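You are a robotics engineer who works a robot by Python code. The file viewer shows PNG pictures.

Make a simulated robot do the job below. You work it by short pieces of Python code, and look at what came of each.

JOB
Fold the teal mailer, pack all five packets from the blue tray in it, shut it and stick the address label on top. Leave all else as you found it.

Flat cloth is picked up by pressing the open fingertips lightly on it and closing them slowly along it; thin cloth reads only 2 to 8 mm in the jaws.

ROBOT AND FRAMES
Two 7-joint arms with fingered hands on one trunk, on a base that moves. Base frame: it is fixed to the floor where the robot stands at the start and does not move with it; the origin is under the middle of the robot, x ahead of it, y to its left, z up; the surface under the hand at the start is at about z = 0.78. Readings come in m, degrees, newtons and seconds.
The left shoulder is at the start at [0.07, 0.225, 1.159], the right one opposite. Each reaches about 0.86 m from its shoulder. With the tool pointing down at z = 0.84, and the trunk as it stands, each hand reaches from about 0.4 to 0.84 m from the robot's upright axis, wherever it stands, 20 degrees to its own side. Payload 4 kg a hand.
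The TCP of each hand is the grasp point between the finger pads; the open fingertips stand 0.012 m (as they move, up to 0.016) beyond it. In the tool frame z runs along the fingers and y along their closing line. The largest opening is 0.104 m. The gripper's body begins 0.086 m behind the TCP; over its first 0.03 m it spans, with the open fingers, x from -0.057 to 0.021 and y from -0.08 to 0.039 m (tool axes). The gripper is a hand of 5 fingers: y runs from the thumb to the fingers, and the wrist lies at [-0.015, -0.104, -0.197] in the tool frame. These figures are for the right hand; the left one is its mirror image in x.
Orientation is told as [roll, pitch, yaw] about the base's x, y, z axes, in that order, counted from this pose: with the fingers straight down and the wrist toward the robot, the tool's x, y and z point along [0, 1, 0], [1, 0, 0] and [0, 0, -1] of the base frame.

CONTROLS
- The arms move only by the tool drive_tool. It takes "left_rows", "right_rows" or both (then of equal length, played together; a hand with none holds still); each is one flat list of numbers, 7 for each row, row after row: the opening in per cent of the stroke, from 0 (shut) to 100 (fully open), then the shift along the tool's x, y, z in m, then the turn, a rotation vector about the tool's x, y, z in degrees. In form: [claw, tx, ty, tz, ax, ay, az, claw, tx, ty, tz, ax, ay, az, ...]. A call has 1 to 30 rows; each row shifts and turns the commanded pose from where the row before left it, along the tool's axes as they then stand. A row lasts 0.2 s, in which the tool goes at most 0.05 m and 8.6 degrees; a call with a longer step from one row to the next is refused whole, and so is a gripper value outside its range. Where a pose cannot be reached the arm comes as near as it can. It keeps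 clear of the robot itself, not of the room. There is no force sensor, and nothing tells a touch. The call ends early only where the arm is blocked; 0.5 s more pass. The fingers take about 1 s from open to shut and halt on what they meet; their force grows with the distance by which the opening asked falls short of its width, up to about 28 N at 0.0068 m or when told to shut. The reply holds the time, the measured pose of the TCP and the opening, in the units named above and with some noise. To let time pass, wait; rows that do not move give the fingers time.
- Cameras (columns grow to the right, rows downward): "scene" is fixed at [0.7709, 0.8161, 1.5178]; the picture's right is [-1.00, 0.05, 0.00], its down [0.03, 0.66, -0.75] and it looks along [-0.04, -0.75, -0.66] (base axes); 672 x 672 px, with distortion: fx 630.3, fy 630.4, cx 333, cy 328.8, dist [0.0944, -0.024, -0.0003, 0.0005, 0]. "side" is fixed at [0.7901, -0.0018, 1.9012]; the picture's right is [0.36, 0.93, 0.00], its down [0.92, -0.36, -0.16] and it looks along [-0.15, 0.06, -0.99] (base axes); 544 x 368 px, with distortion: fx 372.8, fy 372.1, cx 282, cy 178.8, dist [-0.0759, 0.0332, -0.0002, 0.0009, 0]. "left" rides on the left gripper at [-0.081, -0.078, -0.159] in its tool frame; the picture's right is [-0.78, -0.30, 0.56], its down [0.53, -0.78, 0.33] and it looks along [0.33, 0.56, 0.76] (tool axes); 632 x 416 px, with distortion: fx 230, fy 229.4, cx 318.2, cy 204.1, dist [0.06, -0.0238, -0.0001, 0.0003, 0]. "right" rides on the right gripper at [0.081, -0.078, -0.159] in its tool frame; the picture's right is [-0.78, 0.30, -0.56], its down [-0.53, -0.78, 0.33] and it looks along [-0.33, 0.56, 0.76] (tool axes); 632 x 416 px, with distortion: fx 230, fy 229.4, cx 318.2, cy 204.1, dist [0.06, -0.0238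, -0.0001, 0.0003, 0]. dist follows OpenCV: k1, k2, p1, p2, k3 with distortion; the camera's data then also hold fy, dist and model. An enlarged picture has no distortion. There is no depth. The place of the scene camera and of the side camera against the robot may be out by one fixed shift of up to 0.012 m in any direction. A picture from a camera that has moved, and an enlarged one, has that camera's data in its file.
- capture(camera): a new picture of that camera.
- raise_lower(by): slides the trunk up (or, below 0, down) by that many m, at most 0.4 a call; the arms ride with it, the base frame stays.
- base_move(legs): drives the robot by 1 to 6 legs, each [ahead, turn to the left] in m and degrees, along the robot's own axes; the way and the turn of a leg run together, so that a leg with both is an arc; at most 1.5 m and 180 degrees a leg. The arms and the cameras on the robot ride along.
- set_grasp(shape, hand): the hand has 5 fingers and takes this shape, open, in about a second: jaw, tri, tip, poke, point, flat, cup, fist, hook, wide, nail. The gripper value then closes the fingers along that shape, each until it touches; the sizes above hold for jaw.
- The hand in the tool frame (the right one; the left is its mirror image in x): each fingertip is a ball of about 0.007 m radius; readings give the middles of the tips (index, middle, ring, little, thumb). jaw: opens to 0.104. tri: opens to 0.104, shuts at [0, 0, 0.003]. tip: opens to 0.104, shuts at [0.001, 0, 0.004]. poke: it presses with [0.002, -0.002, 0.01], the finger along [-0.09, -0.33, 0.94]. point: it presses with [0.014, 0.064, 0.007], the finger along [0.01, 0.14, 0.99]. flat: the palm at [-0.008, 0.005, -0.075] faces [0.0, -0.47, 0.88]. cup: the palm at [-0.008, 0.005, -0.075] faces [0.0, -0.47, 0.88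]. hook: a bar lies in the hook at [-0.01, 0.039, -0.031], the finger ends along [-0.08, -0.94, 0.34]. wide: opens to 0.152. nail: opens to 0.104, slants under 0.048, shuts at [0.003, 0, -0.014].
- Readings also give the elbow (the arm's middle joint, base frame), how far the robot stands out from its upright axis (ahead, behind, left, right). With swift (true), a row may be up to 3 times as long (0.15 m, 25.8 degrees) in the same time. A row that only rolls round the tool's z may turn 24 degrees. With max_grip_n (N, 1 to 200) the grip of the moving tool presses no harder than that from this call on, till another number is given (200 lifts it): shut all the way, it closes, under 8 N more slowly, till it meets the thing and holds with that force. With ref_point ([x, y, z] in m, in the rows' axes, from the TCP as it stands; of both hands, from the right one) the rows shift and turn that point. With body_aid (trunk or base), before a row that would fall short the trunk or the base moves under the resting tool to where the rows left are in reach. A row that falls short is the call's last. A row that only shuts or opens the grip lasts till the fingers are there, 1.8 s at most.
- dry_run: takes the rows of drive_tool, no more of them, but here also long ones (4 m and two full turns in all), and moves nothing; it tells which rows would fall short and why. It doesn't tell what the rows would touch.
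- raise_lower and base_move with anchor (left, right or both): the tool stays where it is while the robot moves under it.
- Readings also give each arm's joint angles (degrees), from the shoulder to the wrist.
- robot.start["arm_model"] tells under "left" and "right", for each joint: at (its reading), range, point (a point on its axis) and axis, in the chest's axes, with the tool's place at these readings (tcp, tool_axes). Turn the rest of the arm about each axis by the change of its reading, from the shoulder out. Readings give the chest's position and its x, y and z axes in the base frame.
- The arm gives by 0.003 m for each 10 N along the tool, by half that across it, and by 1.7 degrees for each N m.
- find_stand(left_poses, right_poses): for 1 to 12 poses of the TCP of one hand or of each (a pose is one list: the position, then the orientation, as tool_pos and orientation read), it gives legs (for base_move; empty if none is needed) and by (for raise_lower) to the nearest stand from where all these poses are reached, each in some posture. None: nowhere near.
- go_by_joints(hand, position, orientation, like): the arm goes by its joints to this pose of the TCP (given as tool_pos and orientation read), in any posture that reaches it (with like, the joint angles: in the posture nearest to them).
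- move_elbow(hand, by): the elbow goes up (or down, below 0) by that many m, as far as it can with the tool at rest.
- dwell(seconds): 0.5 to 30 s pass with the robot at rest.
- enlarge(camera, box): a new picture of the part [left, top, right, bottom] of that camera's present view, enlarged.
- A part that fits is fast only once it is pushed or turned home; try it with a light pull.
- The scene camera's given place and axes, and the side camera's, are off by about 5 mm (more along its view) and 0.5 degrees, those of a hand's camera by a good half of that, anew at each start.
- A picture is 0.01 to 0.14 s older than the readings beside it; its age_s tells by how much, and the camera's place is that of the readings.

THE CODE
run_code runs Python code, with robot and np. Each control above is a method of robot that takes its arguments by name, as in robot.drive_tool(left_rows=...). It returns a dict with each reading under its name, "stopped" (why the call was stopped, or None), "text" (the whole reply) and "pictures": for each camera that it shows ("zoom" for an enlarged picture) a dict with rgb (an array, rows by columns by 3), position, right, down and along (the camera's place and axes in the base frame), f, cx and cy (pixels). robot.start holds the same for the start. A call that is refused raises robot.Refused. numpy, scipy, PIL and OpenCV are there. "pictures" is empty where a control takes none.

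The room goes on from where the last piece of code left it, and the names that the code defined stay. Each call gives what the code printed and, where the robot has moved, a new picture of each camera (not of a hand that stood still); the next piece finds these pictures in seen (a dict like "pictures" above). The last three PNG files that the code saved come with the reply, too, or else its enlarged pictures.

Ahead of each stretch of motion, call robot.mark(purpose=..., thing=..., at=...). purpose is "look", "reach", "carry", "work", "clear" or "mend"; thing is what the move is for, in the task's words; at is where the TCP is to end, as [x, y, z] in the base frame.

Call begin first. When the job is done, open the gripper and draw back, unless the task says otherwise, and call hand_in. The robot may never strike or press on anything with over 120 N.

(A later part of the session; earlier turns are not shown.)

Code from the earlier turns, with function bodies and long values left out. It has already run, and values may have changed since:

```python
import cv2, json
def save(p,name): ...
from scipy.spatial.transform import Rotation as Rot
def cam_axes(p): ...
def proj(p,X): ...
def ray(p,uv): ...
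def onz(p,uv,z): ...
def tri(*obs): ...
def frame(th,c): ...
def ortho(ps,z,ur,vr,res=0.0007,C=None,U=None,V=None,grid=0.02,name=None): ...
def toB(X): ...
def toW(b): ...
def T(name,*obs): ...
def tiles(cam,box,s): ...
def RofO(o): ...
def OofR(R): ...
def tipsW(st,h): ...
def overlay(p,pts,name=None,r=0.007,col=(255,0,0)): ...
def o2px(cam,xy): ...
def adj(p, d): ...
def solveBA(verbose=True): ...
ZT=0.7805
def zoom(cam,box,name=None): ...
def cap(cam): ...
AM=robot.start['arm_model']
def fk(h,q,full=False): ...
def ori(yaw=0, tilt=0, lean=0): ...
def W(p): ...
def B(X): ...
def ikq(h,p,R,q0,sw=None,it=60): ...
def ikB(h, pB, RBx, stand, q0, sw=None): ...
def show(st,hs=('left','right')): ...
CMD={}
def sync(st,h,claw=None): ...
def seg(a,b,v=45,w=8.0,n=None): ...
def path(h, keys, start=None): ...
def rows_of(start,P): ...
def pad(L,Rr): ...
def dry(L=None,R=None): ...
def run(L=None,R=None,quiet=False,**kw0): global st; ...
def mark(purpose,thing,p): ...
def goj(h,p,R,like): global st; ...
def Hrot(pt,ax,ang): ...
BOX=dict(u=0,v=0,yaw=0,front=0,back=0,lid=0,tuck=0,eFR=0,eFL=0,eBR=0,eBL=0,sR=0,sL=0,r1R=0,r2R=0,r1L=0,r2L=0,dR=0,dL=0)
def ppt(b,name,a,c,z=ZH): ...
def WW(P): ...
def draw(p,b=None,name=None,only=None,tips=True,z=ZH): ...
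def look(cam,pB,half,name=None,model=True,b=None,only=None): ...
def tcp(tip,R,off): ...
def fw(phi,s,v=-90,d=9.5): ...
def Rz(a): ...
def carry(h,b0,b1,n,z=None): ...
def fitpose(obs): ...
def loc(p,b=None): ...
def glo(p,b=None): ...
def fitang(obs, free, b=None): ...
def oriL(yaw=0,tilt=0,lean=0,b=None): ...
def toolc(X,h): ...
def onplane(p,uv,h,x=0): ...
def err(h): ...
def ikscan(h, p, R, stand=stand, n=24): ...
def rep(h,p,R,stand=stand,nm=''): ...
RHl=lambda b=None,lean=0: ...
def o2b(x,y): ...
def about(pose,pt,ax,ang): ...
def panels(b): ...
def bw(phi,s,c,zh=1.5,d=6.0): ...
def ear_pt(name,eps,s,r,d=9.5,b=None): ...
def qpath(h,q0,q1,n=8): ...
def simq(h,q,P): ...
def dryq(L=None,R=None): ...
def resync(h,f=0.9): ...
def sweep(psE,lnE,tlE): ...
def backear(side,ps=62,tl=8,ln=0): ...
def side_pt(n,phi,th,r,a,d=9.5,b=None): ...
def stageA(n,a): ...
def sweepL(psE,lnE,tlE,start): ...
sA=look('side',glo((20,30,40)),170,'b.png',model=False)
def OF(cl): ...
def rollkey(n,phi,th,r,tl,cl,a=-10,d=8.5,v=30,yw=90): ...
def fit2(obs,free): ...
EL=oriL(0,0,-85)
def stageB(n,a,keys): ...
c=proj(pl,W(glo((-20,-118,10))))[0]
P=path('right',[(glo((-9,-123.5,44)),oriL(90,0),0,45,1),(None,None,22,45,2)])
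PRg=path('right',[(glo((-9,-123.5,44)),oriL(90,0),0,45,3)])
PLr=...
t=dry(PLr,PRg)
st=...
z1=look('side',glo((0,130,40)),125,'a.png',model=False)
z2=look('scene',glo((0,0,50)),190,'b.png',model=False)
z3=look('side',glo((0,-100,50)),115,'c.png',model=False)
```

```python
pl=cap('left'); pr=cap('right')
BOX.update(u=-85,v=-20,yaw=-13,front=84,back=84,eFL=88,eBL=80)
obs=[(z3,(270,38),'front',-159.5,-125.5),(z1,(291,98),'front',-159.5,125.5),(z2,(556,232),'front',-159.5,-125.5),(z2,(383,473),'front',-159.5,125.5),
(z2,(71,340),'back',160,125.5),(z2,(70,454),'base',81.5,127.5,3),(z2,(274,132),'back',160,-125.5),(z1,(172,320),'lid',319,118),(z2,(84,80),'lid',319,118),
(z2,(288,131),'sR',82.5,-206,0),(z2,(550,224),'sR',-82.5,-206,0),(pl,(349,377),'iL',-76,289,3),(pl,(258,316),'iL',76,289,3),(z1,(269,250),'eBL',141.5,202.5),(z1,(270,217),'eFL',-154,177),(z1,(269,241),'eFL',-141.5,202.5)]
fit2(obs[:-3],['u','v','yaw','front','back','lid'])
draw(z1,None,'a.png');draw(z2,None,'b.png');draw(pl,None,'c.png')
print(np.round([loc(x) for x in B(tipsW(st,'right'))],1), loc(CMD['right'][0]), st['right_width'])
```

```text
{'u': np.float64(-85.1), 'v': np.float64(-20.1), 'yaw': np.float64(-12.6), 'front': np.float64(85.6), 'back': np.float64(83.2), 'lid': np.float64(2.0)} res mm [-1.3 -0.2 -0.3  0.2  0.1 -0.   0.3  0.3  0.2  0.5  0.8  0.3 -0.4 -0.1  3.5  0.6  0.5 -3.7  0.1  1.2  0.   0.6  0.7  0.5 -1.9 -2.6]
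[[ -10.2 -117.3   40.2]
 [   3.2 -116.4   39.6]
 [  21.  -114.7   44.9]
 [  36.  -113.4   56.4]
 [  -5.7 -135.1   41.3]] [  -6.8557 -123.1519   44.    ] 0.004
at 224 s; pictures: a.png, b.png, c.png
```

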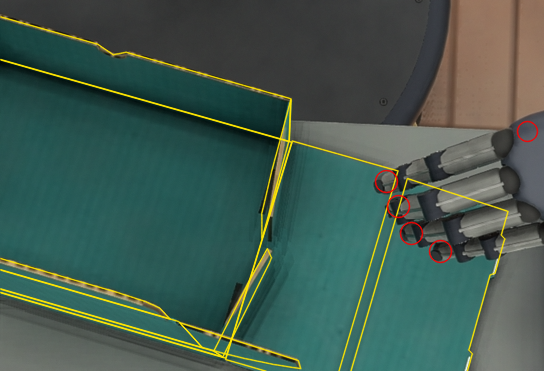

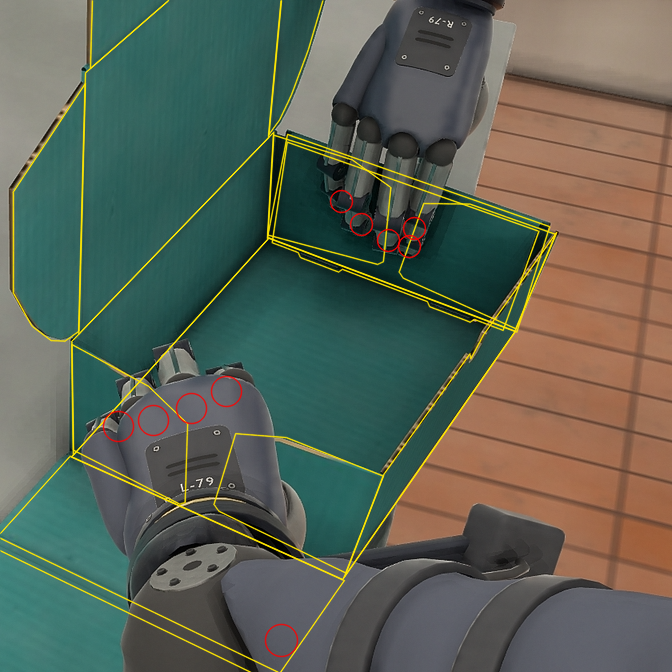

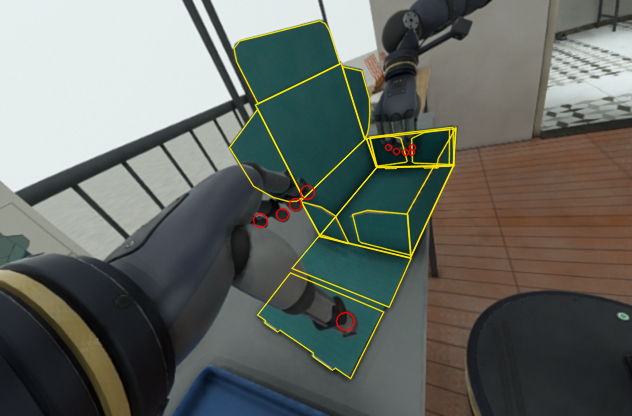

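```python
BOX['eFL']=85
print(AM['left']['range'])
NB=dict(BOX,u=-45,v=-35,yaw=0)
pg=loc(CMD['right'][0]); Rg=Rz(-BOX['yaw'])@CMD['right'][1]
def RA(a): return Rot.from_euler('x',a,degrees=True).as_matrix()
def grip_pose(b,tl,dz=0):
    piv=np.array([0,-129.,0]); p=piv+RA(tl)@(pg-piv)+np.array([0,0,dz]); return (glo(p,b),Rz(b['yaw'])@RA(tl)@Rg,0)
MB=dict(BOX,u=(BOX['u']-45)/2,v=(BOX['v']-35)/2,yaw=BOX['yaw']/2)
PRm=path('right',[grip_pose(MB,4,-1)+(20,2),grip_pose(NB,7.5,-2)+(20,3)])
def OT(cl): return (0,-8-0.51*cl,2.5)
def thumbkey(X,tl,cl,b,v=30,yw=-90): R=oriL(yw,tl,0,b); return (tcp(glo(X,b),R,OT(cl)),R,cl,v)
PLm=path('left',[thumbkey((-8,325,75),40,80,NB,45,-82),thumbkey((-8,322,32),45,70,NB,30)])
ph1=[(25,2,58,45),(36,5,56,44),(47,9,53,43),(58,14,50,42),(68,22,47,40),(77,31,44,39),(84,42,41,38),(88,52,39,37),(90,58,38,36)]
def ph1keys(b,ph): return [thumbkey(loc(side_pt('L',phi,th,r,-8,9.0,b),b),tl,50,b,30) for phi,th,r,tl in ph]
rest=[thumbkey((-8,305,11),45,50,NB),thumbkey((-8,277,11),45,50,NB)]+ph1keys(NB,ph1)
rest+=[(glo((-10,112,90),NB),oriL(-90,10,0,NB),60),(glo((-10,124,35),NB),oriL(-90,0,0,NB),10)]
PLx=path('left',rest,start=PLm[-1])
t=dry(PLm,PRm); t=dry(PLm+PLx,None)
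o=simq('left',np.array(st['left_joint angles'],float),PLm+PLx)
for i in range(0,len(o),2): print(i,np.round(o[i][0]),np.round(o[i][1],3),round(o[i][2]))
```

```text
[[-66.0, 170.0], [-23.0, 147.0], [-147.0, 147.0], [2.0, 144.0], [-164.0, 164.0], [-115.0, 115.0], [-172.0, 172.0]]
dry 6 rows: every row is in reach
left fingertips at the last pose, as now bent (base frame): [[0.569, 0.165, 0.883], [0.585, 0.159, 0.88], [0.601, 0.154, 0.881], [0.622, 0.161, 0.891], [0.61, 0.239, 0.8]]
right fingertips at the last pose, as now bent (base frame): [[0.414, -0.173, 0.822], [0.426, -0.178, 0.821], [0.442, -0.185, 0.826], [0.456, -0.192, 0.837], [0.41, -0.191, 0.82]]
dry 28 rows: every row is in reach
left fingertips at the last pose, as now bent (base frame): [[0.489, 0.0, 0.811], [0.506, -0.005, 0.81], [0.522, -0.011, 0.812], [0.537, -0.015, 0.83], [0.544, 0.104, 0.812]]
0 [ 40.  76. -82.  99. -13.  44.  74.] 0.0 45
2 [ 38.  70. -79.  88. -11.  55.  60.] 0.0 56
4 [ 38.  62. -78.  73. -11.  69.  51.] 0.0 46
6 [ 36.  51. -79.  57. -13.  79.  46.] 0.0 36
8 [ 37.  54. -79.  68. -13.  71.  49.] 0.0 44
10 [ 39.  58. -79.  78. -13.  65.  53.] 0.0 50
12 [ 41.  60. -79.  85. -15.  60.  57.] 0.0 55
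14 [ 44.  60. -80.  91. -16.  54.  61.] 0.0 53
16 [ 46.  59. -81.  96. -19.  48.  66.] 0.0 48
18 [ 49.  56. -84. 100. -23.  40.  71.] 0.0 44
20 [ 51.  51. -87. 100. -27.  34.  75.] 0.0 44
22 [ 58.  50. -96. 102. -34.  28.  83.] 0.0 42
24 [  73.   47. -113.  104.  -46.   22.  100.] 0.0 34
26 [  83.   39. -129.  103.  -55.   15.  114.] 0.0 18
at 224 s; pictures: scene, side
```

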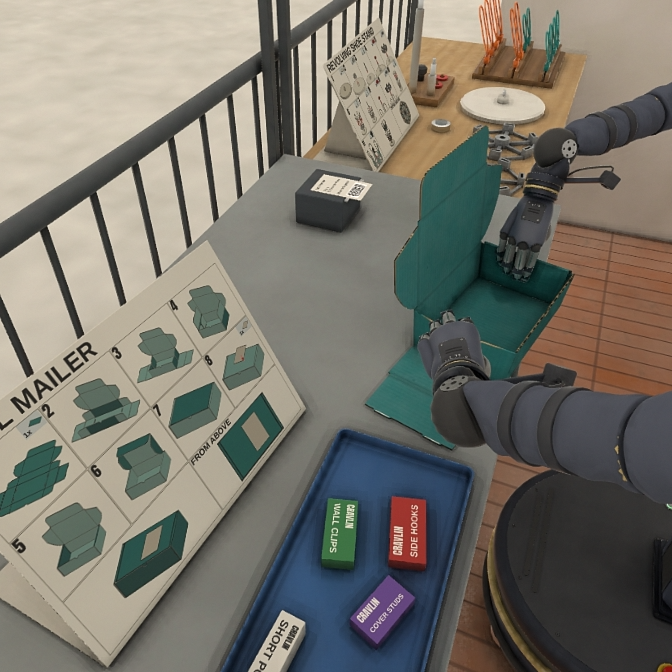

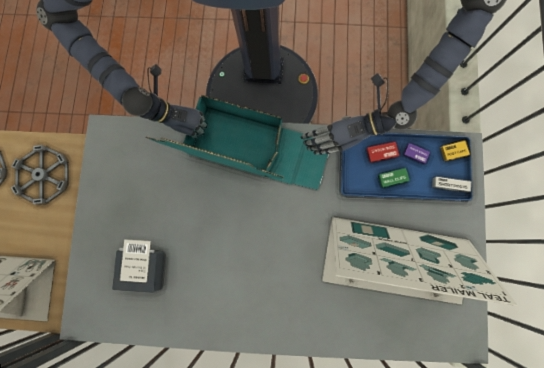

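```python
mark('carry','teal mailer: back onto the table, left flap offered to the thumb',PRm[-1][0])
run(PLm,PRm)
BOX.update(u=-45,v=-35,yaw=0)
pl=cap('left'); z1=look('side',glo((0,190,30)),125,'a.png',model=False); z2=look('scene',glo((0,200,40)),150,'b.png',model=False); z3=look('side',glo((0,-100,50)),115,'c.png',model=False)
```

```text
left tcp [-53.2 256.6  63.3] z [-0.002 -0.708 -0.706] y [-0.    -0.706  0.708] w 0.0715 q [37.0, 55.3, -77.7, 62.4, -13.0, 78.4, 48.9] el [-268.  487.  341.]
   tips [[-59.5, 223.8, 88.0], [-42.2, 223.7, 90.5], [-26.5, 225.3, 94.6], [-10.0, 234.0, 105.0], [-52.7, 281.1, 33.3]]
right tcp [ -49.8 -164.8   42.3] z [-0.     0.127 -0.992] y [-0.138  0.982  0.125] w 0.0037 q [24.1, 45.6, -46.5, 94.4, 91.7, -65.0, -76.8] el [-281. -453.  285.]
   tips [[-55.0, -157.8, 39.4], [-40.6, -157.4, 39.1], [-23.8, -157.2, 44.2], [-8.7, -156.1, 55.9], [-48.9, -174.3, 39.9]]
   err [-0.2 -1.2 -1.4] [-0.1  0.1 -0.1]
   err [ 2.  -0.9 -0.1] [-0.2  0.1 -0.6]
at 226 s; pictures: scene, right, left, side, a.png, b.png, c.png
```

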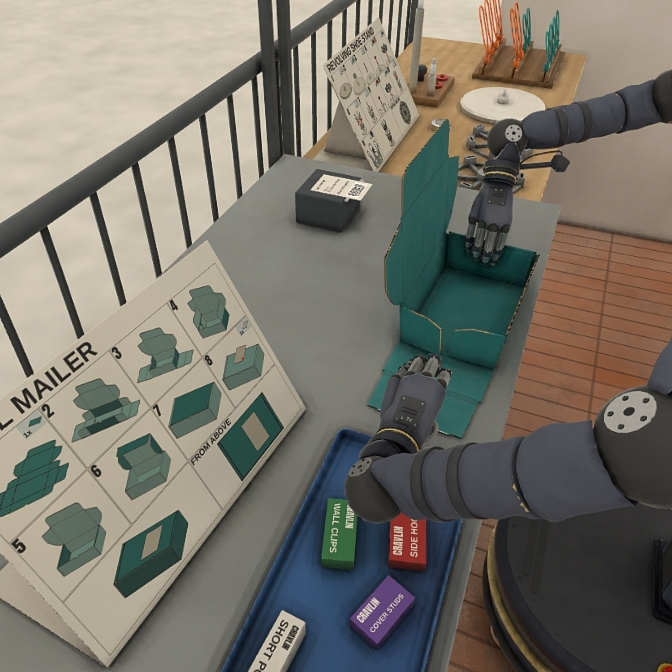

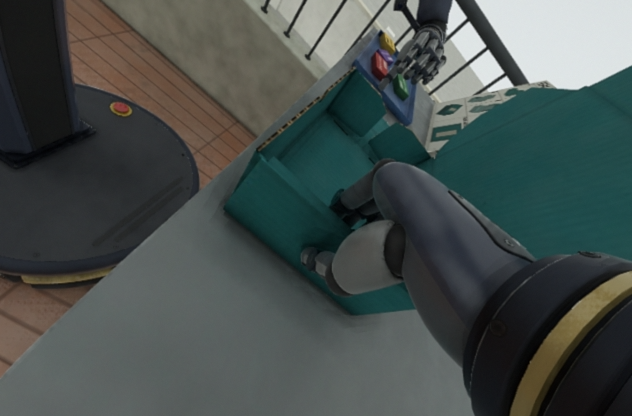

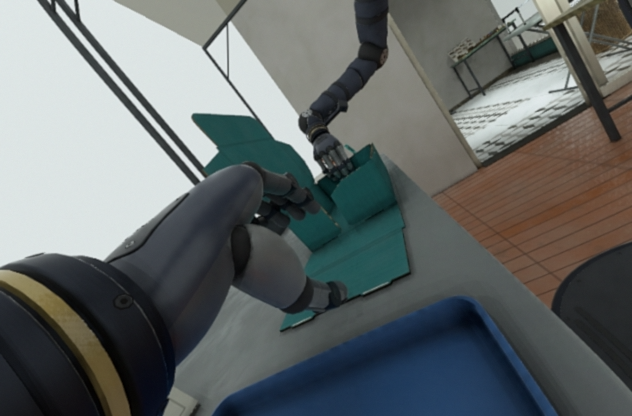

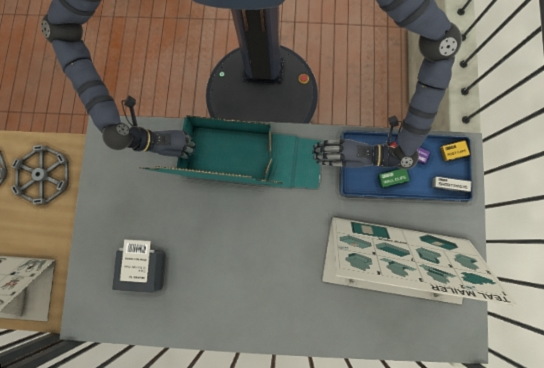

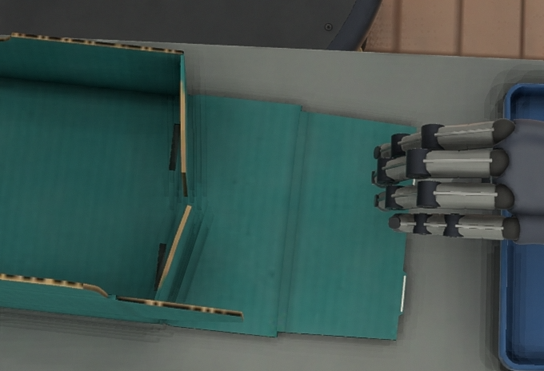

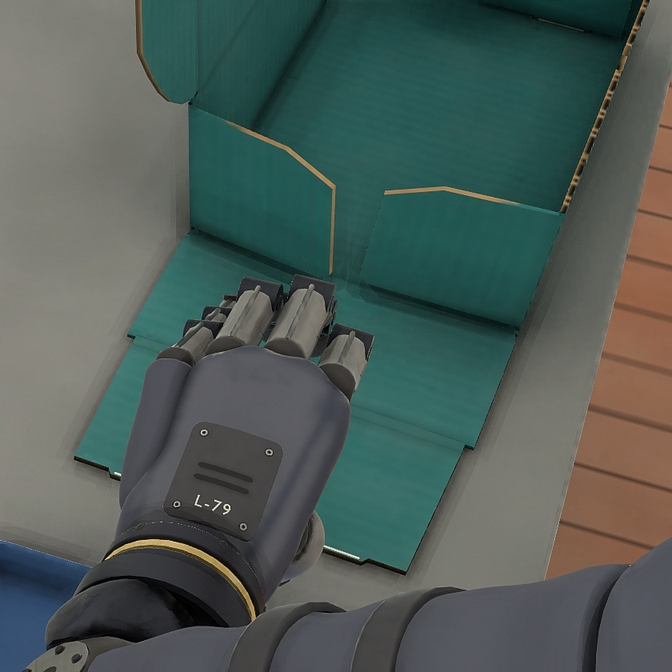

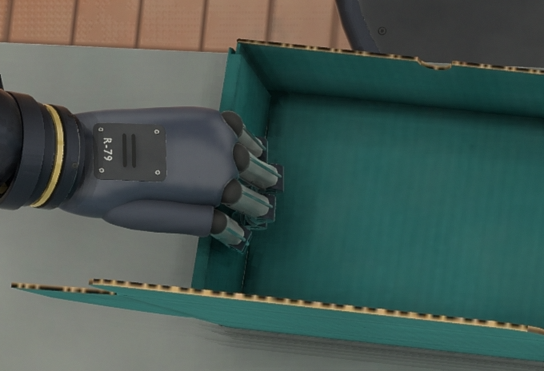

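```python
obs=[(z3,(238,41),'front',-159.5,-125.5),(z1,(184,53),'front',-159.5,125.5),(z2,(563,212),'front',-159.5,125.5),(z2,(190,103),'back',160,125.5),
(z1,(396,339),'iL',76,289,3),(z2,(75,457),'iL',76,289,3),(z2,(406,571),'iL',-76,289,3),(z1,(277,336),'sL',82.5,206,3),(z1,(303,105),'sL',-82.5,206,3),(z2,(127,335),'sL',82.5,206,3),(z2,(474,446),'sL',-82.5,206,3),
(pl,(410,272),'iL',-76,289,3),(pl,(280,329),'iL',76,289,3),(z3,(116,294),'lid',319,-118),(z1,(116,297),'lid',319,118)]
fit2(obs,['u','v','yaw','roll','pitch','z','front','back','sL'])
print(np.round([ppt(BOX,'iL',a,289) for a in(-76,0,76)],1), np.round([ppt(BOX,'base',a,c,0) for a in(-81,81) for c in(-128,128)],1))
r=fitang([(z1,(190,207),'eBL',141.5,202.5),(z2,(335,186),'eBL',141.5,202.5),(z2,(331,273),'eBL',88,202.5)],['eBL']);BOX.update(r)
r=fitang([(z2,(385,192),'eFL',-141.5,202.5),(z2,(444,189),'eFL',-154,177)],['eFL']);BOX.update(r)
draw(z2,None,'a.png');draw(pl,None,'b.png')
```

```text
{'u': np.float64(-38.7), 'v': np.float64(-39.4), 'yaw': np.float64(-2.5), 'roll': np.float64(0.6), 'pitch': np.float64(-0.0), 'z': np.float64(-1.1), 'front': np.float64(85.3), 'back': np.float64(83.4), 'sL': np.float64(-0.4)} res mm [-0.   0.  -0.4 -0.4 -0.4  0.3 -1.2  0.5  0.7  0.1 -0.1  0.   0.8  0.9 -0.7 -0.4 -1.4 -0.3  1.6 -0.7  0.5  0.  -0.7 -0.1 -1.6  2.  -0.5 -0.8  0.   0.4]
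[[-102.   252.6    2.1]
 [ -26.1  249.3    2.1]
 [  49.8  246.     2.1]] [[-125.2 -163.8   -2.4]
 [-114.1   92.     0.1]
 [  36.6 -170.8   -2.4]
 [  47.8   84.9    0.1]]
{'eBL': np.float64(78.6)} res mm [-0.5  0.1 -1.5 -0.7 -0.1  0.2]
{'eFL': np.float64(84.5)} res mm [ 0.2  0.4  1.  -0.1]
at 226 s; pictures: a.png, b.png
```

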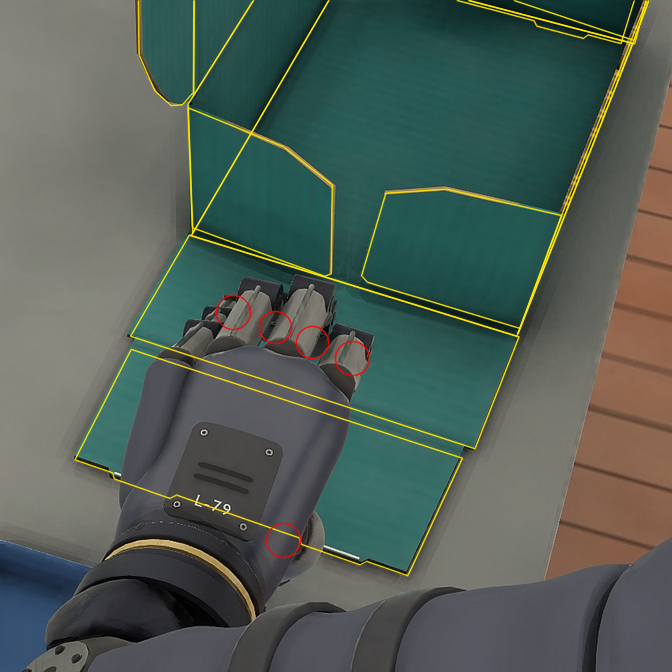

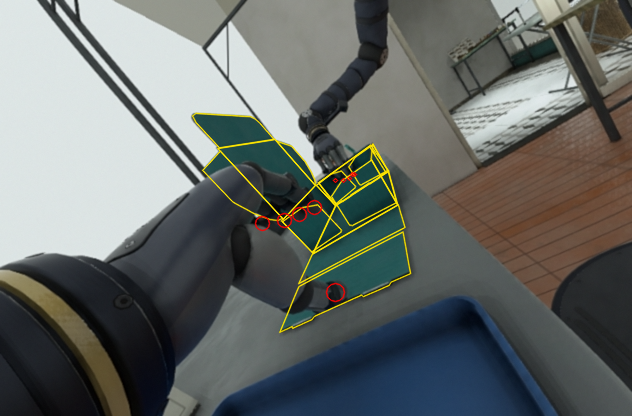

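```python
BOX.update(roll=0,pitch=0,z=0,sL=0)
def tiltR(d):
    p,R,c=CMD['right']; A=Rz(BOX['yaw'])@RA(d)@Rz(-BOX['yaw']); piv=p+R@np.array([0,0,3.]); return (piv+A@(p-piv),A@R,c)
P=path('right',[tiltR(19)])
mark('work','teal mailer: tip its left side up',P[-1][0])
run(None,P,max_grip_n=10)
pl=cap('left'); z2=look('scene',glo((0,200,40)),150,'b.png'); zr=zoom('right',[170,100,400,300],'a.png'); draw(pl,None,'c.png')
```

```text
right tcp [ -49.8 -166.2   43.4] z [ 0.022  0.443 -0.896] y [-0.144  0.889  0.435] w 0.0053 q [16.6, 43.4, -37.2, 83.9, 112.1, -68.2, -100.4] el [-307. -443.  265.]
   tips [[-57.4, -156.5, 44.1], [-39.0, -156.7, 44.6], [-23.4, -159.3, 48.7], [-9.3, -162.3, 59.5], [-49.1, -175.0, 37.0]]
   err [ 2.1 -1.3  1.3] [-0.2 -0.2 -0.7]
at 227 s; pictures: scene, right, side, b.png, a.png, c.png
```

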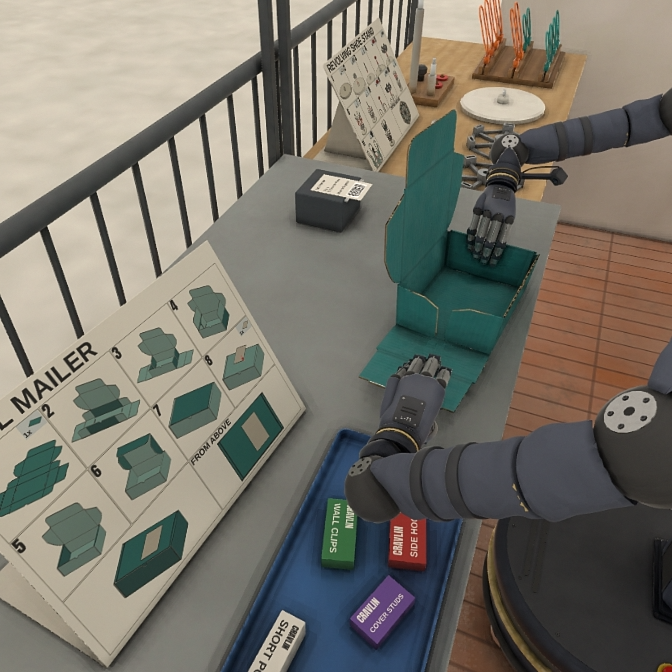

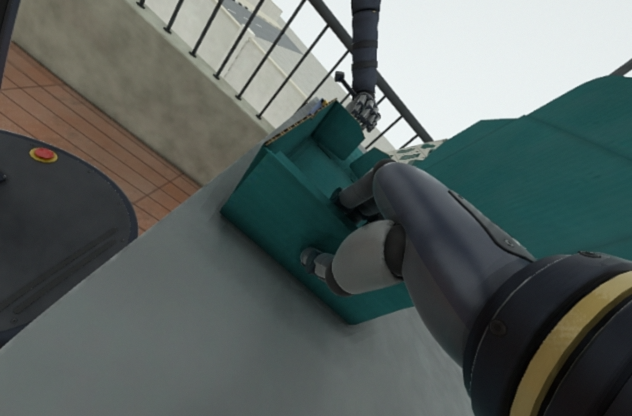

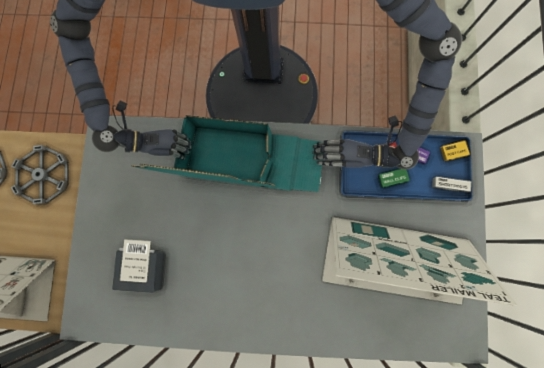

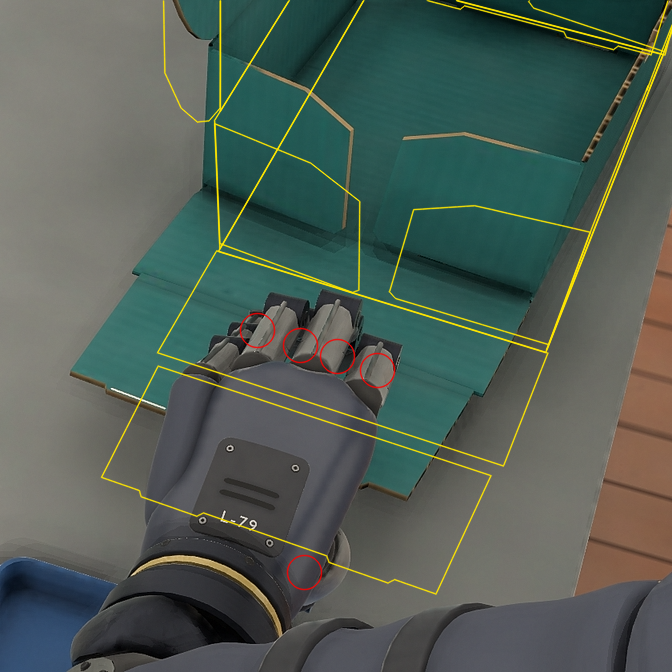

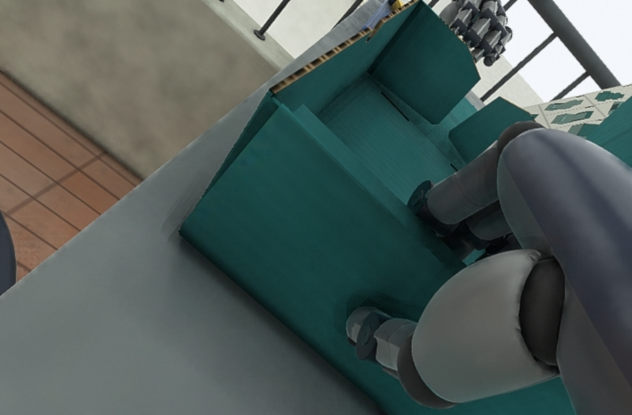

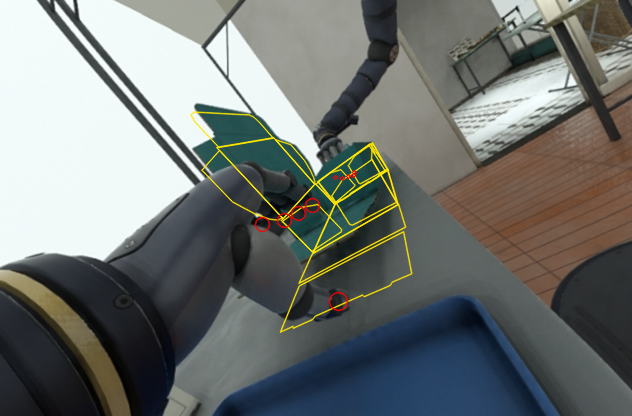

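```python
z1=look('side',glo((0,190,50)),125,'a.png',model=False)
BOX.update(roll=9,z=20)
obs=[(z2,(585,163),'front',-159.5,125.5),(z2,(210,45),'back',160,125.5),(z2,(70,374),'iL',76,289,3),(z2,(407,495),'iL',-76,289,3),(z2,(132,272),'sL',82.5,206,3),(z2,(484,393),'sL',-82.5,206,3),
(z2,(352,130),'eBL',141.5,202.5),(z2,(403,138),'eFL',-141.5,202.5),(zr,(180,235),'base',-82.5,-127.5,0),(zr,(271,91),'front',-159.5,-125.5),(pl,(374,143),'front',-159.5,-125.5)]
fit2(obs,['u','v','yaw','roll','pitch','z','sL'])
print(np.round([ppt(BOX,'iL',a,289) for a in(-76,0,76)],1), np.round([ppt(BOX,'base',a,c,0) for a in(-81,81) for c in(-128,128)],1))
draw(z1,None,'a.png');draw(z2,None,'b.png'); print(np.round(B(tipsW(st,'left')),1))
```

```text
{'u': np.float64(-33.6), 'v': np.float64(-34.1), 'yaw': np.float64(-5.2), 'roll': np.float64(8.2), 'pitch': np.float64(0.1), 'z': np.float64(15.3), 'sL': np.float64(-0.5)} res mm [-0.5  0.3 -0.6  0.3 -0.2 -1.1  0.4  1.5  1.4 -0.8 -0.3  0.4 -0.7 -1.2  0.7  0.8 -0.8 -2.  -0.6  1.6 -1.7  0.2]
[[-83.8 257.6  56.4]
 [ -8.1 250.7  56.6]
 [ 67.6 243.9  56.8]] [[-125.7 -153.    -3.3]
 [-103.    99.3   33.4]
 [  35.7 -167.6   -2.8]
 [  58.4   84.8   33.8]]
[[-58.2 224.5  90.6]
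 [-41.1 224.2  91.7]
 [-25.9 226.6  94.3]
 [ -9.4 235.4 104.7]
 [-52.2 286.8  29.5]]
at 227 s; pictures: a.png, b.png
```

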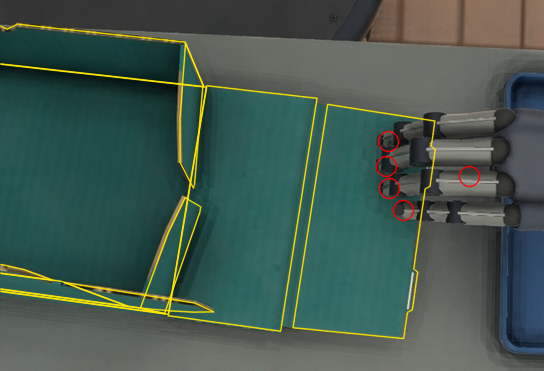

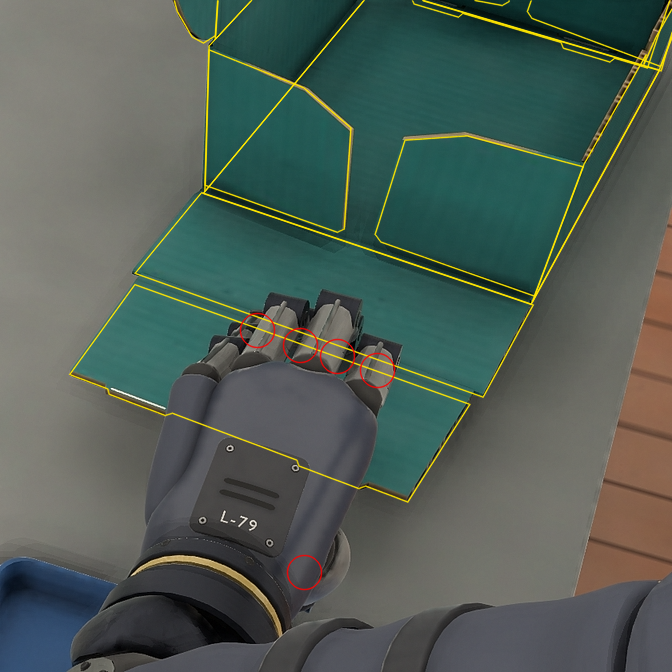

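```python
BOX.update(roll=0,pitch=0,z=0,sL=0); BOX['v']-=1.5
PL1=path('left',[thumbkey((-8,274,11.5),45,70,BOX,20)])
RH2=oriL(90,0.7)
k1=tiltR(-10)
PR1=path('right',[(None,None,None,45,3),k1+(45,3),(k1[0]+np.array([0,0,8.]),None,28,45,1),(glo((-4,-122,104)),oriL(96,8),45,35),(glo((0,-60,108)),oriL(91,2),80),(glo((2,-42,70)),RH2,100),(glo((2,-42,20)),RH2,100,35),(glo((2,-42,4)),RH2,100,9)])
t=dry(PL1,PR1)
if 'every row' in t:
    mark('reach','teal mailer: thumb under the left flap, right hand holds the floor',PL1[-1][0])
    run(PL1,PR1,max_grip_n=200)
pl=cap('left'); z1=look('side',glo((0,190,30)),125,'a.png',model=False); z2=look('scene',glo((0,200,40)),150,'b.png',model=False); zl=zoom('left',[230,180,440,350],'c.png')
```

```text
dry 16 rows: every row is in reach
left fingertips at the last pose, as now bent (base frame): [[0.58, 0.118, 0.851], [0.594, 0.109, 0.852], [0.61, 0.103, 0.855], [0.628, 0.102, 0.866], [0.616, 0.168, 0.79]]
right fingertips at the last pose, as now bent (base frame): [[0.467, -0.099, 0.781], [0.481, -0.111, 0.781], [0.492, -0.12, 0.786], [0.505, -0.128, 0.797], [0.46, -0.12, 0.783]]
left tcp [-19.5 207.   43.5] z [-0.057 -0.704 -0.708] y [-0.065 -0.705  0.706] w 0.0715 q [41.6, 42.9, -79.2, 50.3, -17.4, 81.9, 50.5] el [-220.  435.  310.]
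   tips [[-28.1, 174.0, 70.8], [-11.1, 172.3, 72.1], [4.2, 173.3, 74.9], [21.3, 180.6, 85.4], [-16.7, 236.4, 10.3]]
right tcp [-33.2 -78.1  10.2] z [ 0.015  0.032 -0.999] y [0.094 0.995 0.033] w 0.0936 q [26.9, 34.7, -55.1, 93.6, 70.1, -54.8, -49.8] el [-254. -400.  252.]
   tips [[-33.5, -20.5, 9.0], [-17.2, -20.3, 9.2], [-0.6, -22.0, 12.8], [13.8, -29.2, 31.0], [-38.9, -136.5, 6.3]]
   err [ 0.1 -2.  -0.7] [ 0.1 -0.4  0.2]
   err [ 2.2 -0.4  6.2] [ 1.1 -0.8 -0.3]
at 232 s; pictures: scene, right, left, side, a.png, b.png, c.png
```

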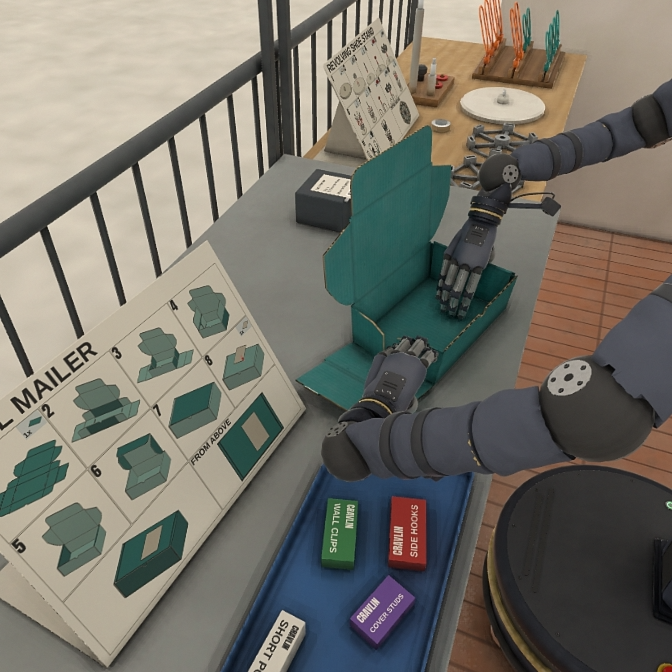

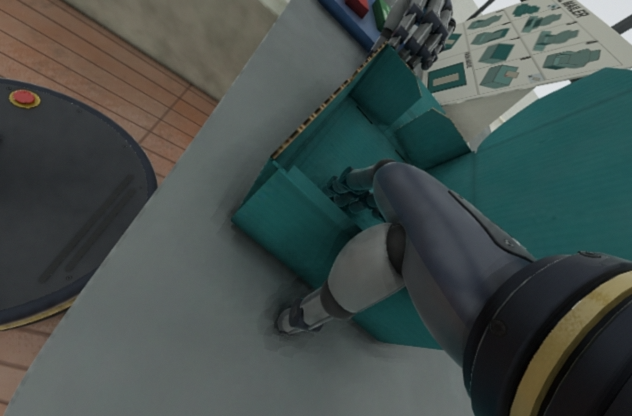

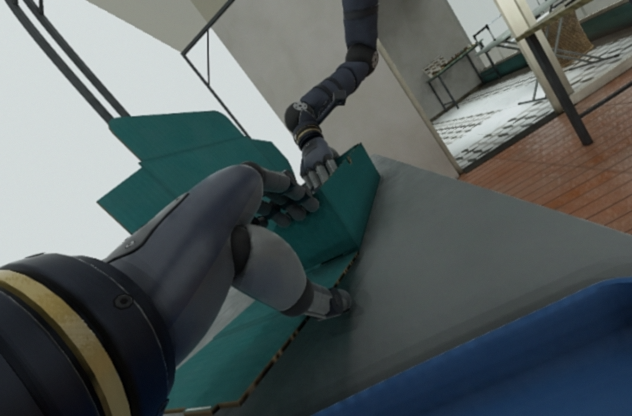

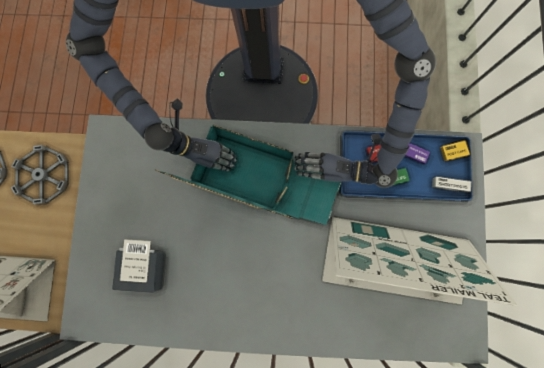

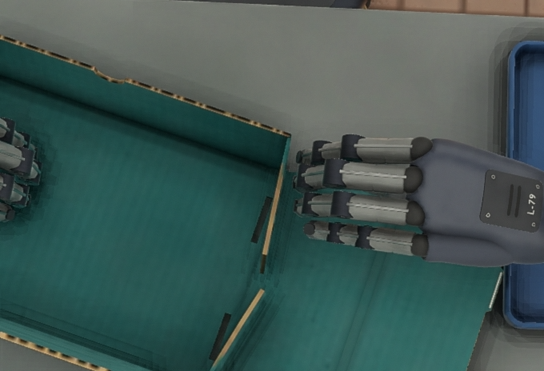

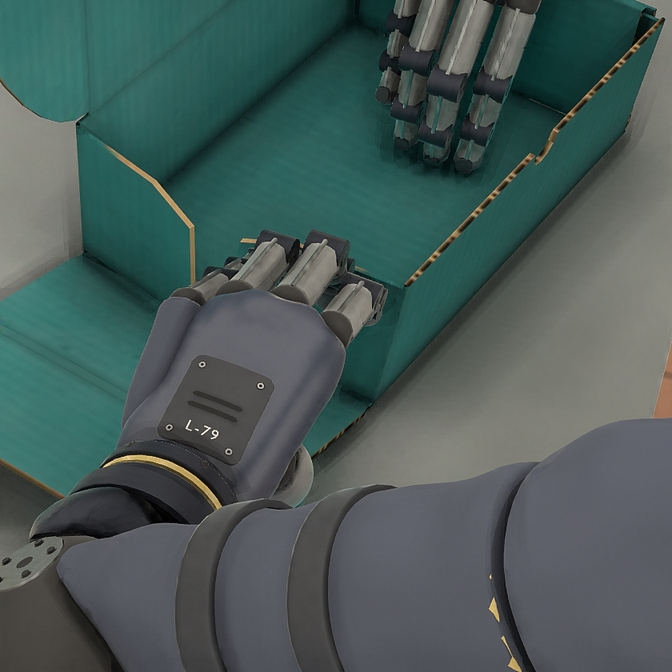

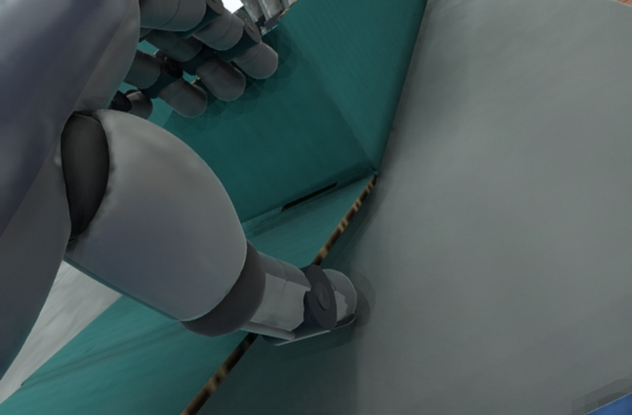

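```python
z5=look('side',np.array([80,250,20.]),130,'a.png',model=False); z6=look('scene',np.array([90,260,20.]),130,'b.png',model=False); z3=look('side',np.array([0,-60,50.]),130,'c.png',model=False); pr=cap('right')
```

```text
at 235 s; pictures: a.png, b.png, c.png
```

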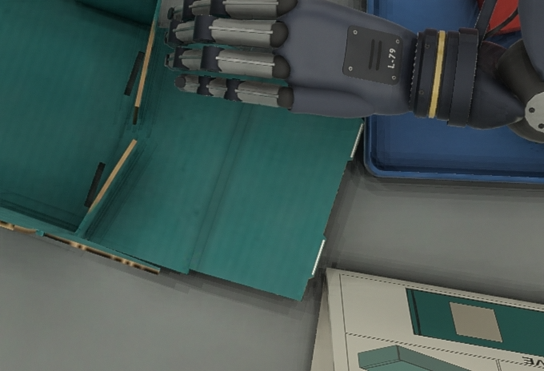

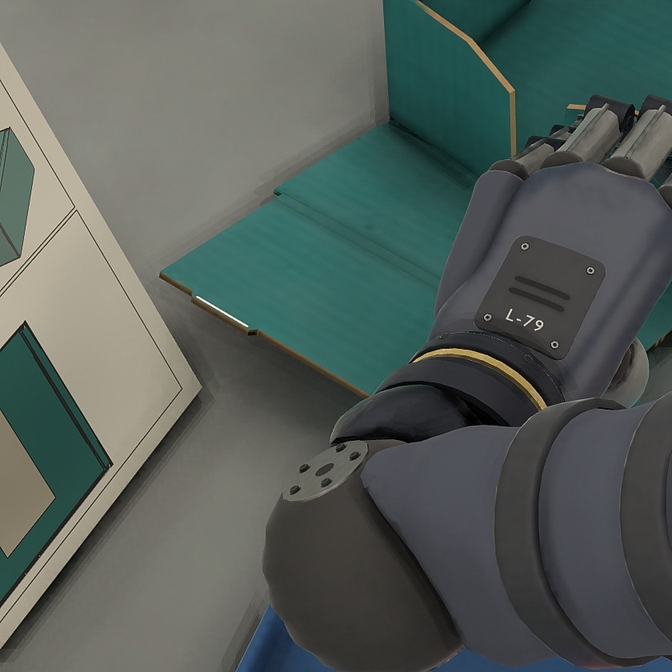

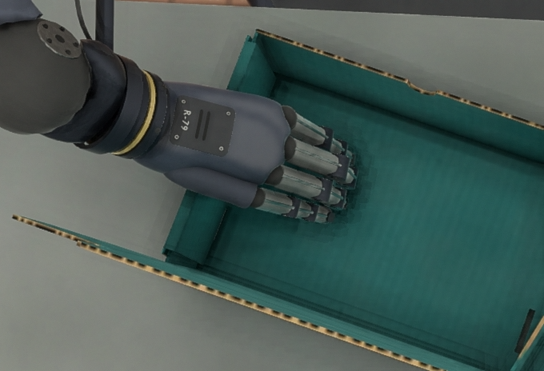

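```python
BOX.update(u=0,v=20,yaw=-17,sL=10)
obs=[(z3,(257,30),'front',-159.5,-125.5),(z1,(290,134),'front',-159.5,125.5),(z2,(406,287),'front',-159.5,125.5),(z2,(661,19),'front',-159.5,-125.5),(z2,(80,123),'back',160,125.5),(z2,(83,256),'base',81.5,127.5,3),(z6,(388,124),'base',81.5,127.5,3),
(z5,(302,300),'iL',76,289,3),(z6,(160,273),'iL',76,289,3),(z5,(187,273),'sL',82.5,206,3),(z6,(274,191),'sL',82.5,206,3),(z3,(164,257),'sR',82.5,-206,0),(z3,(248,35),'sR',-82.5,-206,0),(pr,(232,219),'base',-82.5,-127.5,0)]
fit2(obs,['u','v','yaw','front','back','sL','r2L'])
print(np.round([ppt(BOX,'iL',a,289) for a in(-76,0,76)],1), np.round([ppt(BOX,'base',a,c,0) for a in(-81,81) for c in(-128,128)],1))
for h in('left','right'): print(np.round([loc(x) for x in B(tipsW(st,h))],1), loc(CMD[h][0]))
print('board corner',np.round(B(onz(z5,(327,268),ZT+0.008)),1),np.round(B(onz(z6,(201,390),ZT+0.008)),1),'tray corner',np.round(B(onz(z5,(366,160),ZT+0.017)),1))
draw(z3,None,'a.png');draw(z2,None,'b.png');draw(pr,None,'c.png')
```

```text
{'u': np.float64(11.5), 'v': np.float64(17.9), 'yaw': np.float64(-15.4), 'front': np.float64(84.6), 'back': np.float64(85.4), 'sL': np.float64(11.9), 'r2L': np.float64(2.8)} res mm [-0.6  0.   0.9  0.8  0.   0.3  0.7 -0.2 -0.7  1.7 -0.4 -0.1  0.3 -0.2 -0.3  0.4  0.3  0.1 -0.1 -0.3  1.3  0.2 -0.8 -2.3  0.1  0.9  2.   0.6]
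[[ 13.6 312.6  38.3]
 [ 86.9 292.5  38.3]
 [160.2 272.3  38.3]] [[-100.5  -84.     0. ]
 [ -32.7  162.8    0. ]
 [  55.7 -127.     0. ]
 [ 123.5  119.9    0. ]]
[[-79.5 140.   70.8]
 [-62.7 142.8  72.1]
 [-48.2 147.9  74.9]
 [-33.6 159.5  85.4]
 [-85.1 203.2  10.3]] [-80.6088 175.9706  44.1683]
[[ -33.2  -49.     9. ]
 [ -17.5  -44.5    9.2]
 [  -1.1  -41.7   12.8]
 [  14.7  -44.9   31. ]
 [  -7.7 -162.2    6.3]] [ -19.933  -104.5846    4.    ]
board corner [134.5 292.4   8. ] [133.3 295.1   8. ] tray corner [ 56.6 315.5  17. ]
at 235 s; pictures: a.png, b.png, c.png
```

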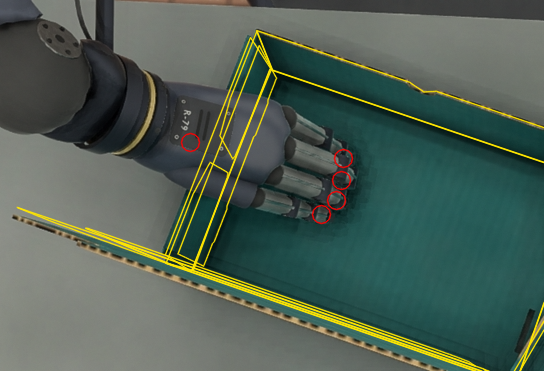

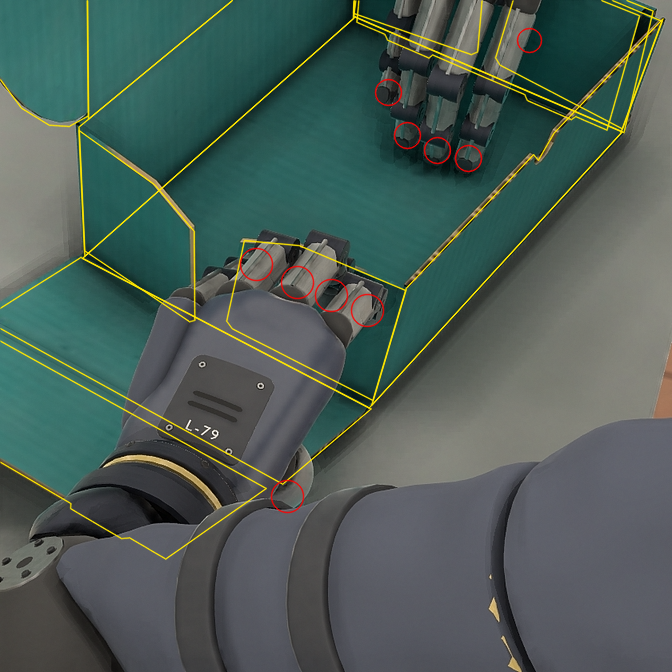

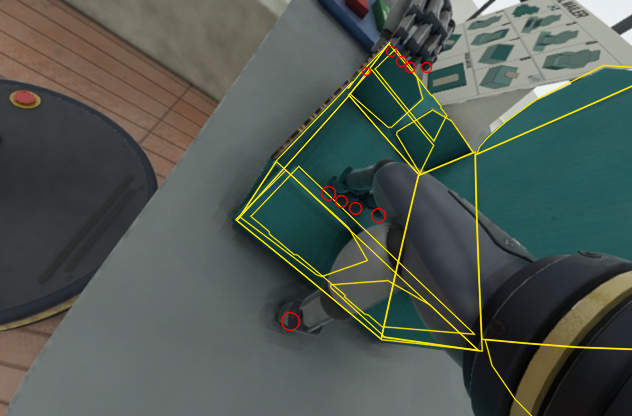

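```python
sd=cap('side')
try:
    A=np.asarray(sA['rgb']).astype(np.float32).mean(2); Bn=np.asarray(sd['rgb']).astype(np.float32).mean(2)
    for nm,(x0,y0,x1,y1) in dict(board=(340,235,480,300),tray=(430,135,480,205)).items(): print(nm,np.round(cv2.phaseCorrelate(A[y0:y1,x0:x1],Bn[y0:y1,x0:x1])[0],2))
except Exception as e: print(e)
p,R,c_=CMD['right']; Rn=R@Rot.from_euler('x',2.5,degrees=True).as_matrix()
print('finger dz',(Rn@np.array([0,59,3]))[2]-(R@np.array([0,59,3]))[2])
PR1=path('right',[(p,Rn,100,45,2)])
PL1=path('left',[thumbkey((-82,212,12),45,62,BOX,15,-60),thumbkey((-74,236,16),45,50,BOX,15,-42),thumbkey((-68,268,21),45,50,BOX,15,-45),thumbkey((-55,276,22),45,50,BOX,15,-68),thumbkey((-45,273,25),45,50,BOX,15,-80)])
ph1=[(25,2,58,45,-42,-82),(36,5,56,44,-36,-85),(47,9,53,43,-29,-88),(58,14,50,42,-22,-90),(68,22,47,40,-16,-90),(77,31,44,39,-12,-90),(84,42,41,38,-10,-90),(88,52,39,37,-10,-90),(90,58,38,36,-10,-90)]
PL2=path('left',[thumbkey(loc(side_pt('L',phi,th,r,a,9.0)),tl,50,BOX,30,yw) for phi,th,r,tl,a,yw in ph1],start=PL1[-1])
t=dry(PL1+PL2,None); t=dry(PL1,PR1)
if 'every row' in t:
    mark('mend','teal mailer: slide the thumb under the left flap tip',PL1[-1][0])
    run(PL1,PR1)
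z1=look('side',glo((0,190,30)),125,'a.png'); z2=look('scene',glo((0,200,40)),150,'b.png'); zl=zoom('left',[230,180,440,350],'c.png')
```

```text
board [ 0.68 -1.04]
tray [25.43 -6.4 ]
finger dz -2.572781407004991
dry 28 rows: left hand would fall short: row 14 (row 14: the arm is stretched; short by 0.004 m and 6.0 degrees; another posture of the arm reaches the last pose; with body_aid the robot looks for a place from which the rows are in reach)
left fingertips at the last pose, as now bent (base frame): [[0.559, -0.007, 0.938], [0.571, -0.019, 0.939], [0.585, -0.027, 0.942], [0.601, -0.033, 0.955], [0.61, 0.044, 0.887]]
dry 14 rows: left hand would fall short: row 14 (row 14: the arm is stretched; short by 0.004 m and 6.0 degrees; the last pose is in reach with the trunk moved by -0.15 m; with body_aid the robot looks for a place from which the rows are in reach)
left fingertips at the last pose, as now bent (base frame): [[0.659, 0.15, 0.858], [0.673, 0.14, 0.858], [0.688, 0.135, 0.861], [0.706, 0.134, 0.873], [0.696, 0.201, 0.796]]
right fingertips at the last pose, as now bent (base frame): [[0.491, -0.058, 0.781], [0.506, -0.066, 0.78], [0.52, -0.074, 0.784], [0.532, -0.083, 0.802], [0.438, -0.158, 0.785]]
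at 237 s; pictures: scene, right, side, a.png, b.png, c.png
```

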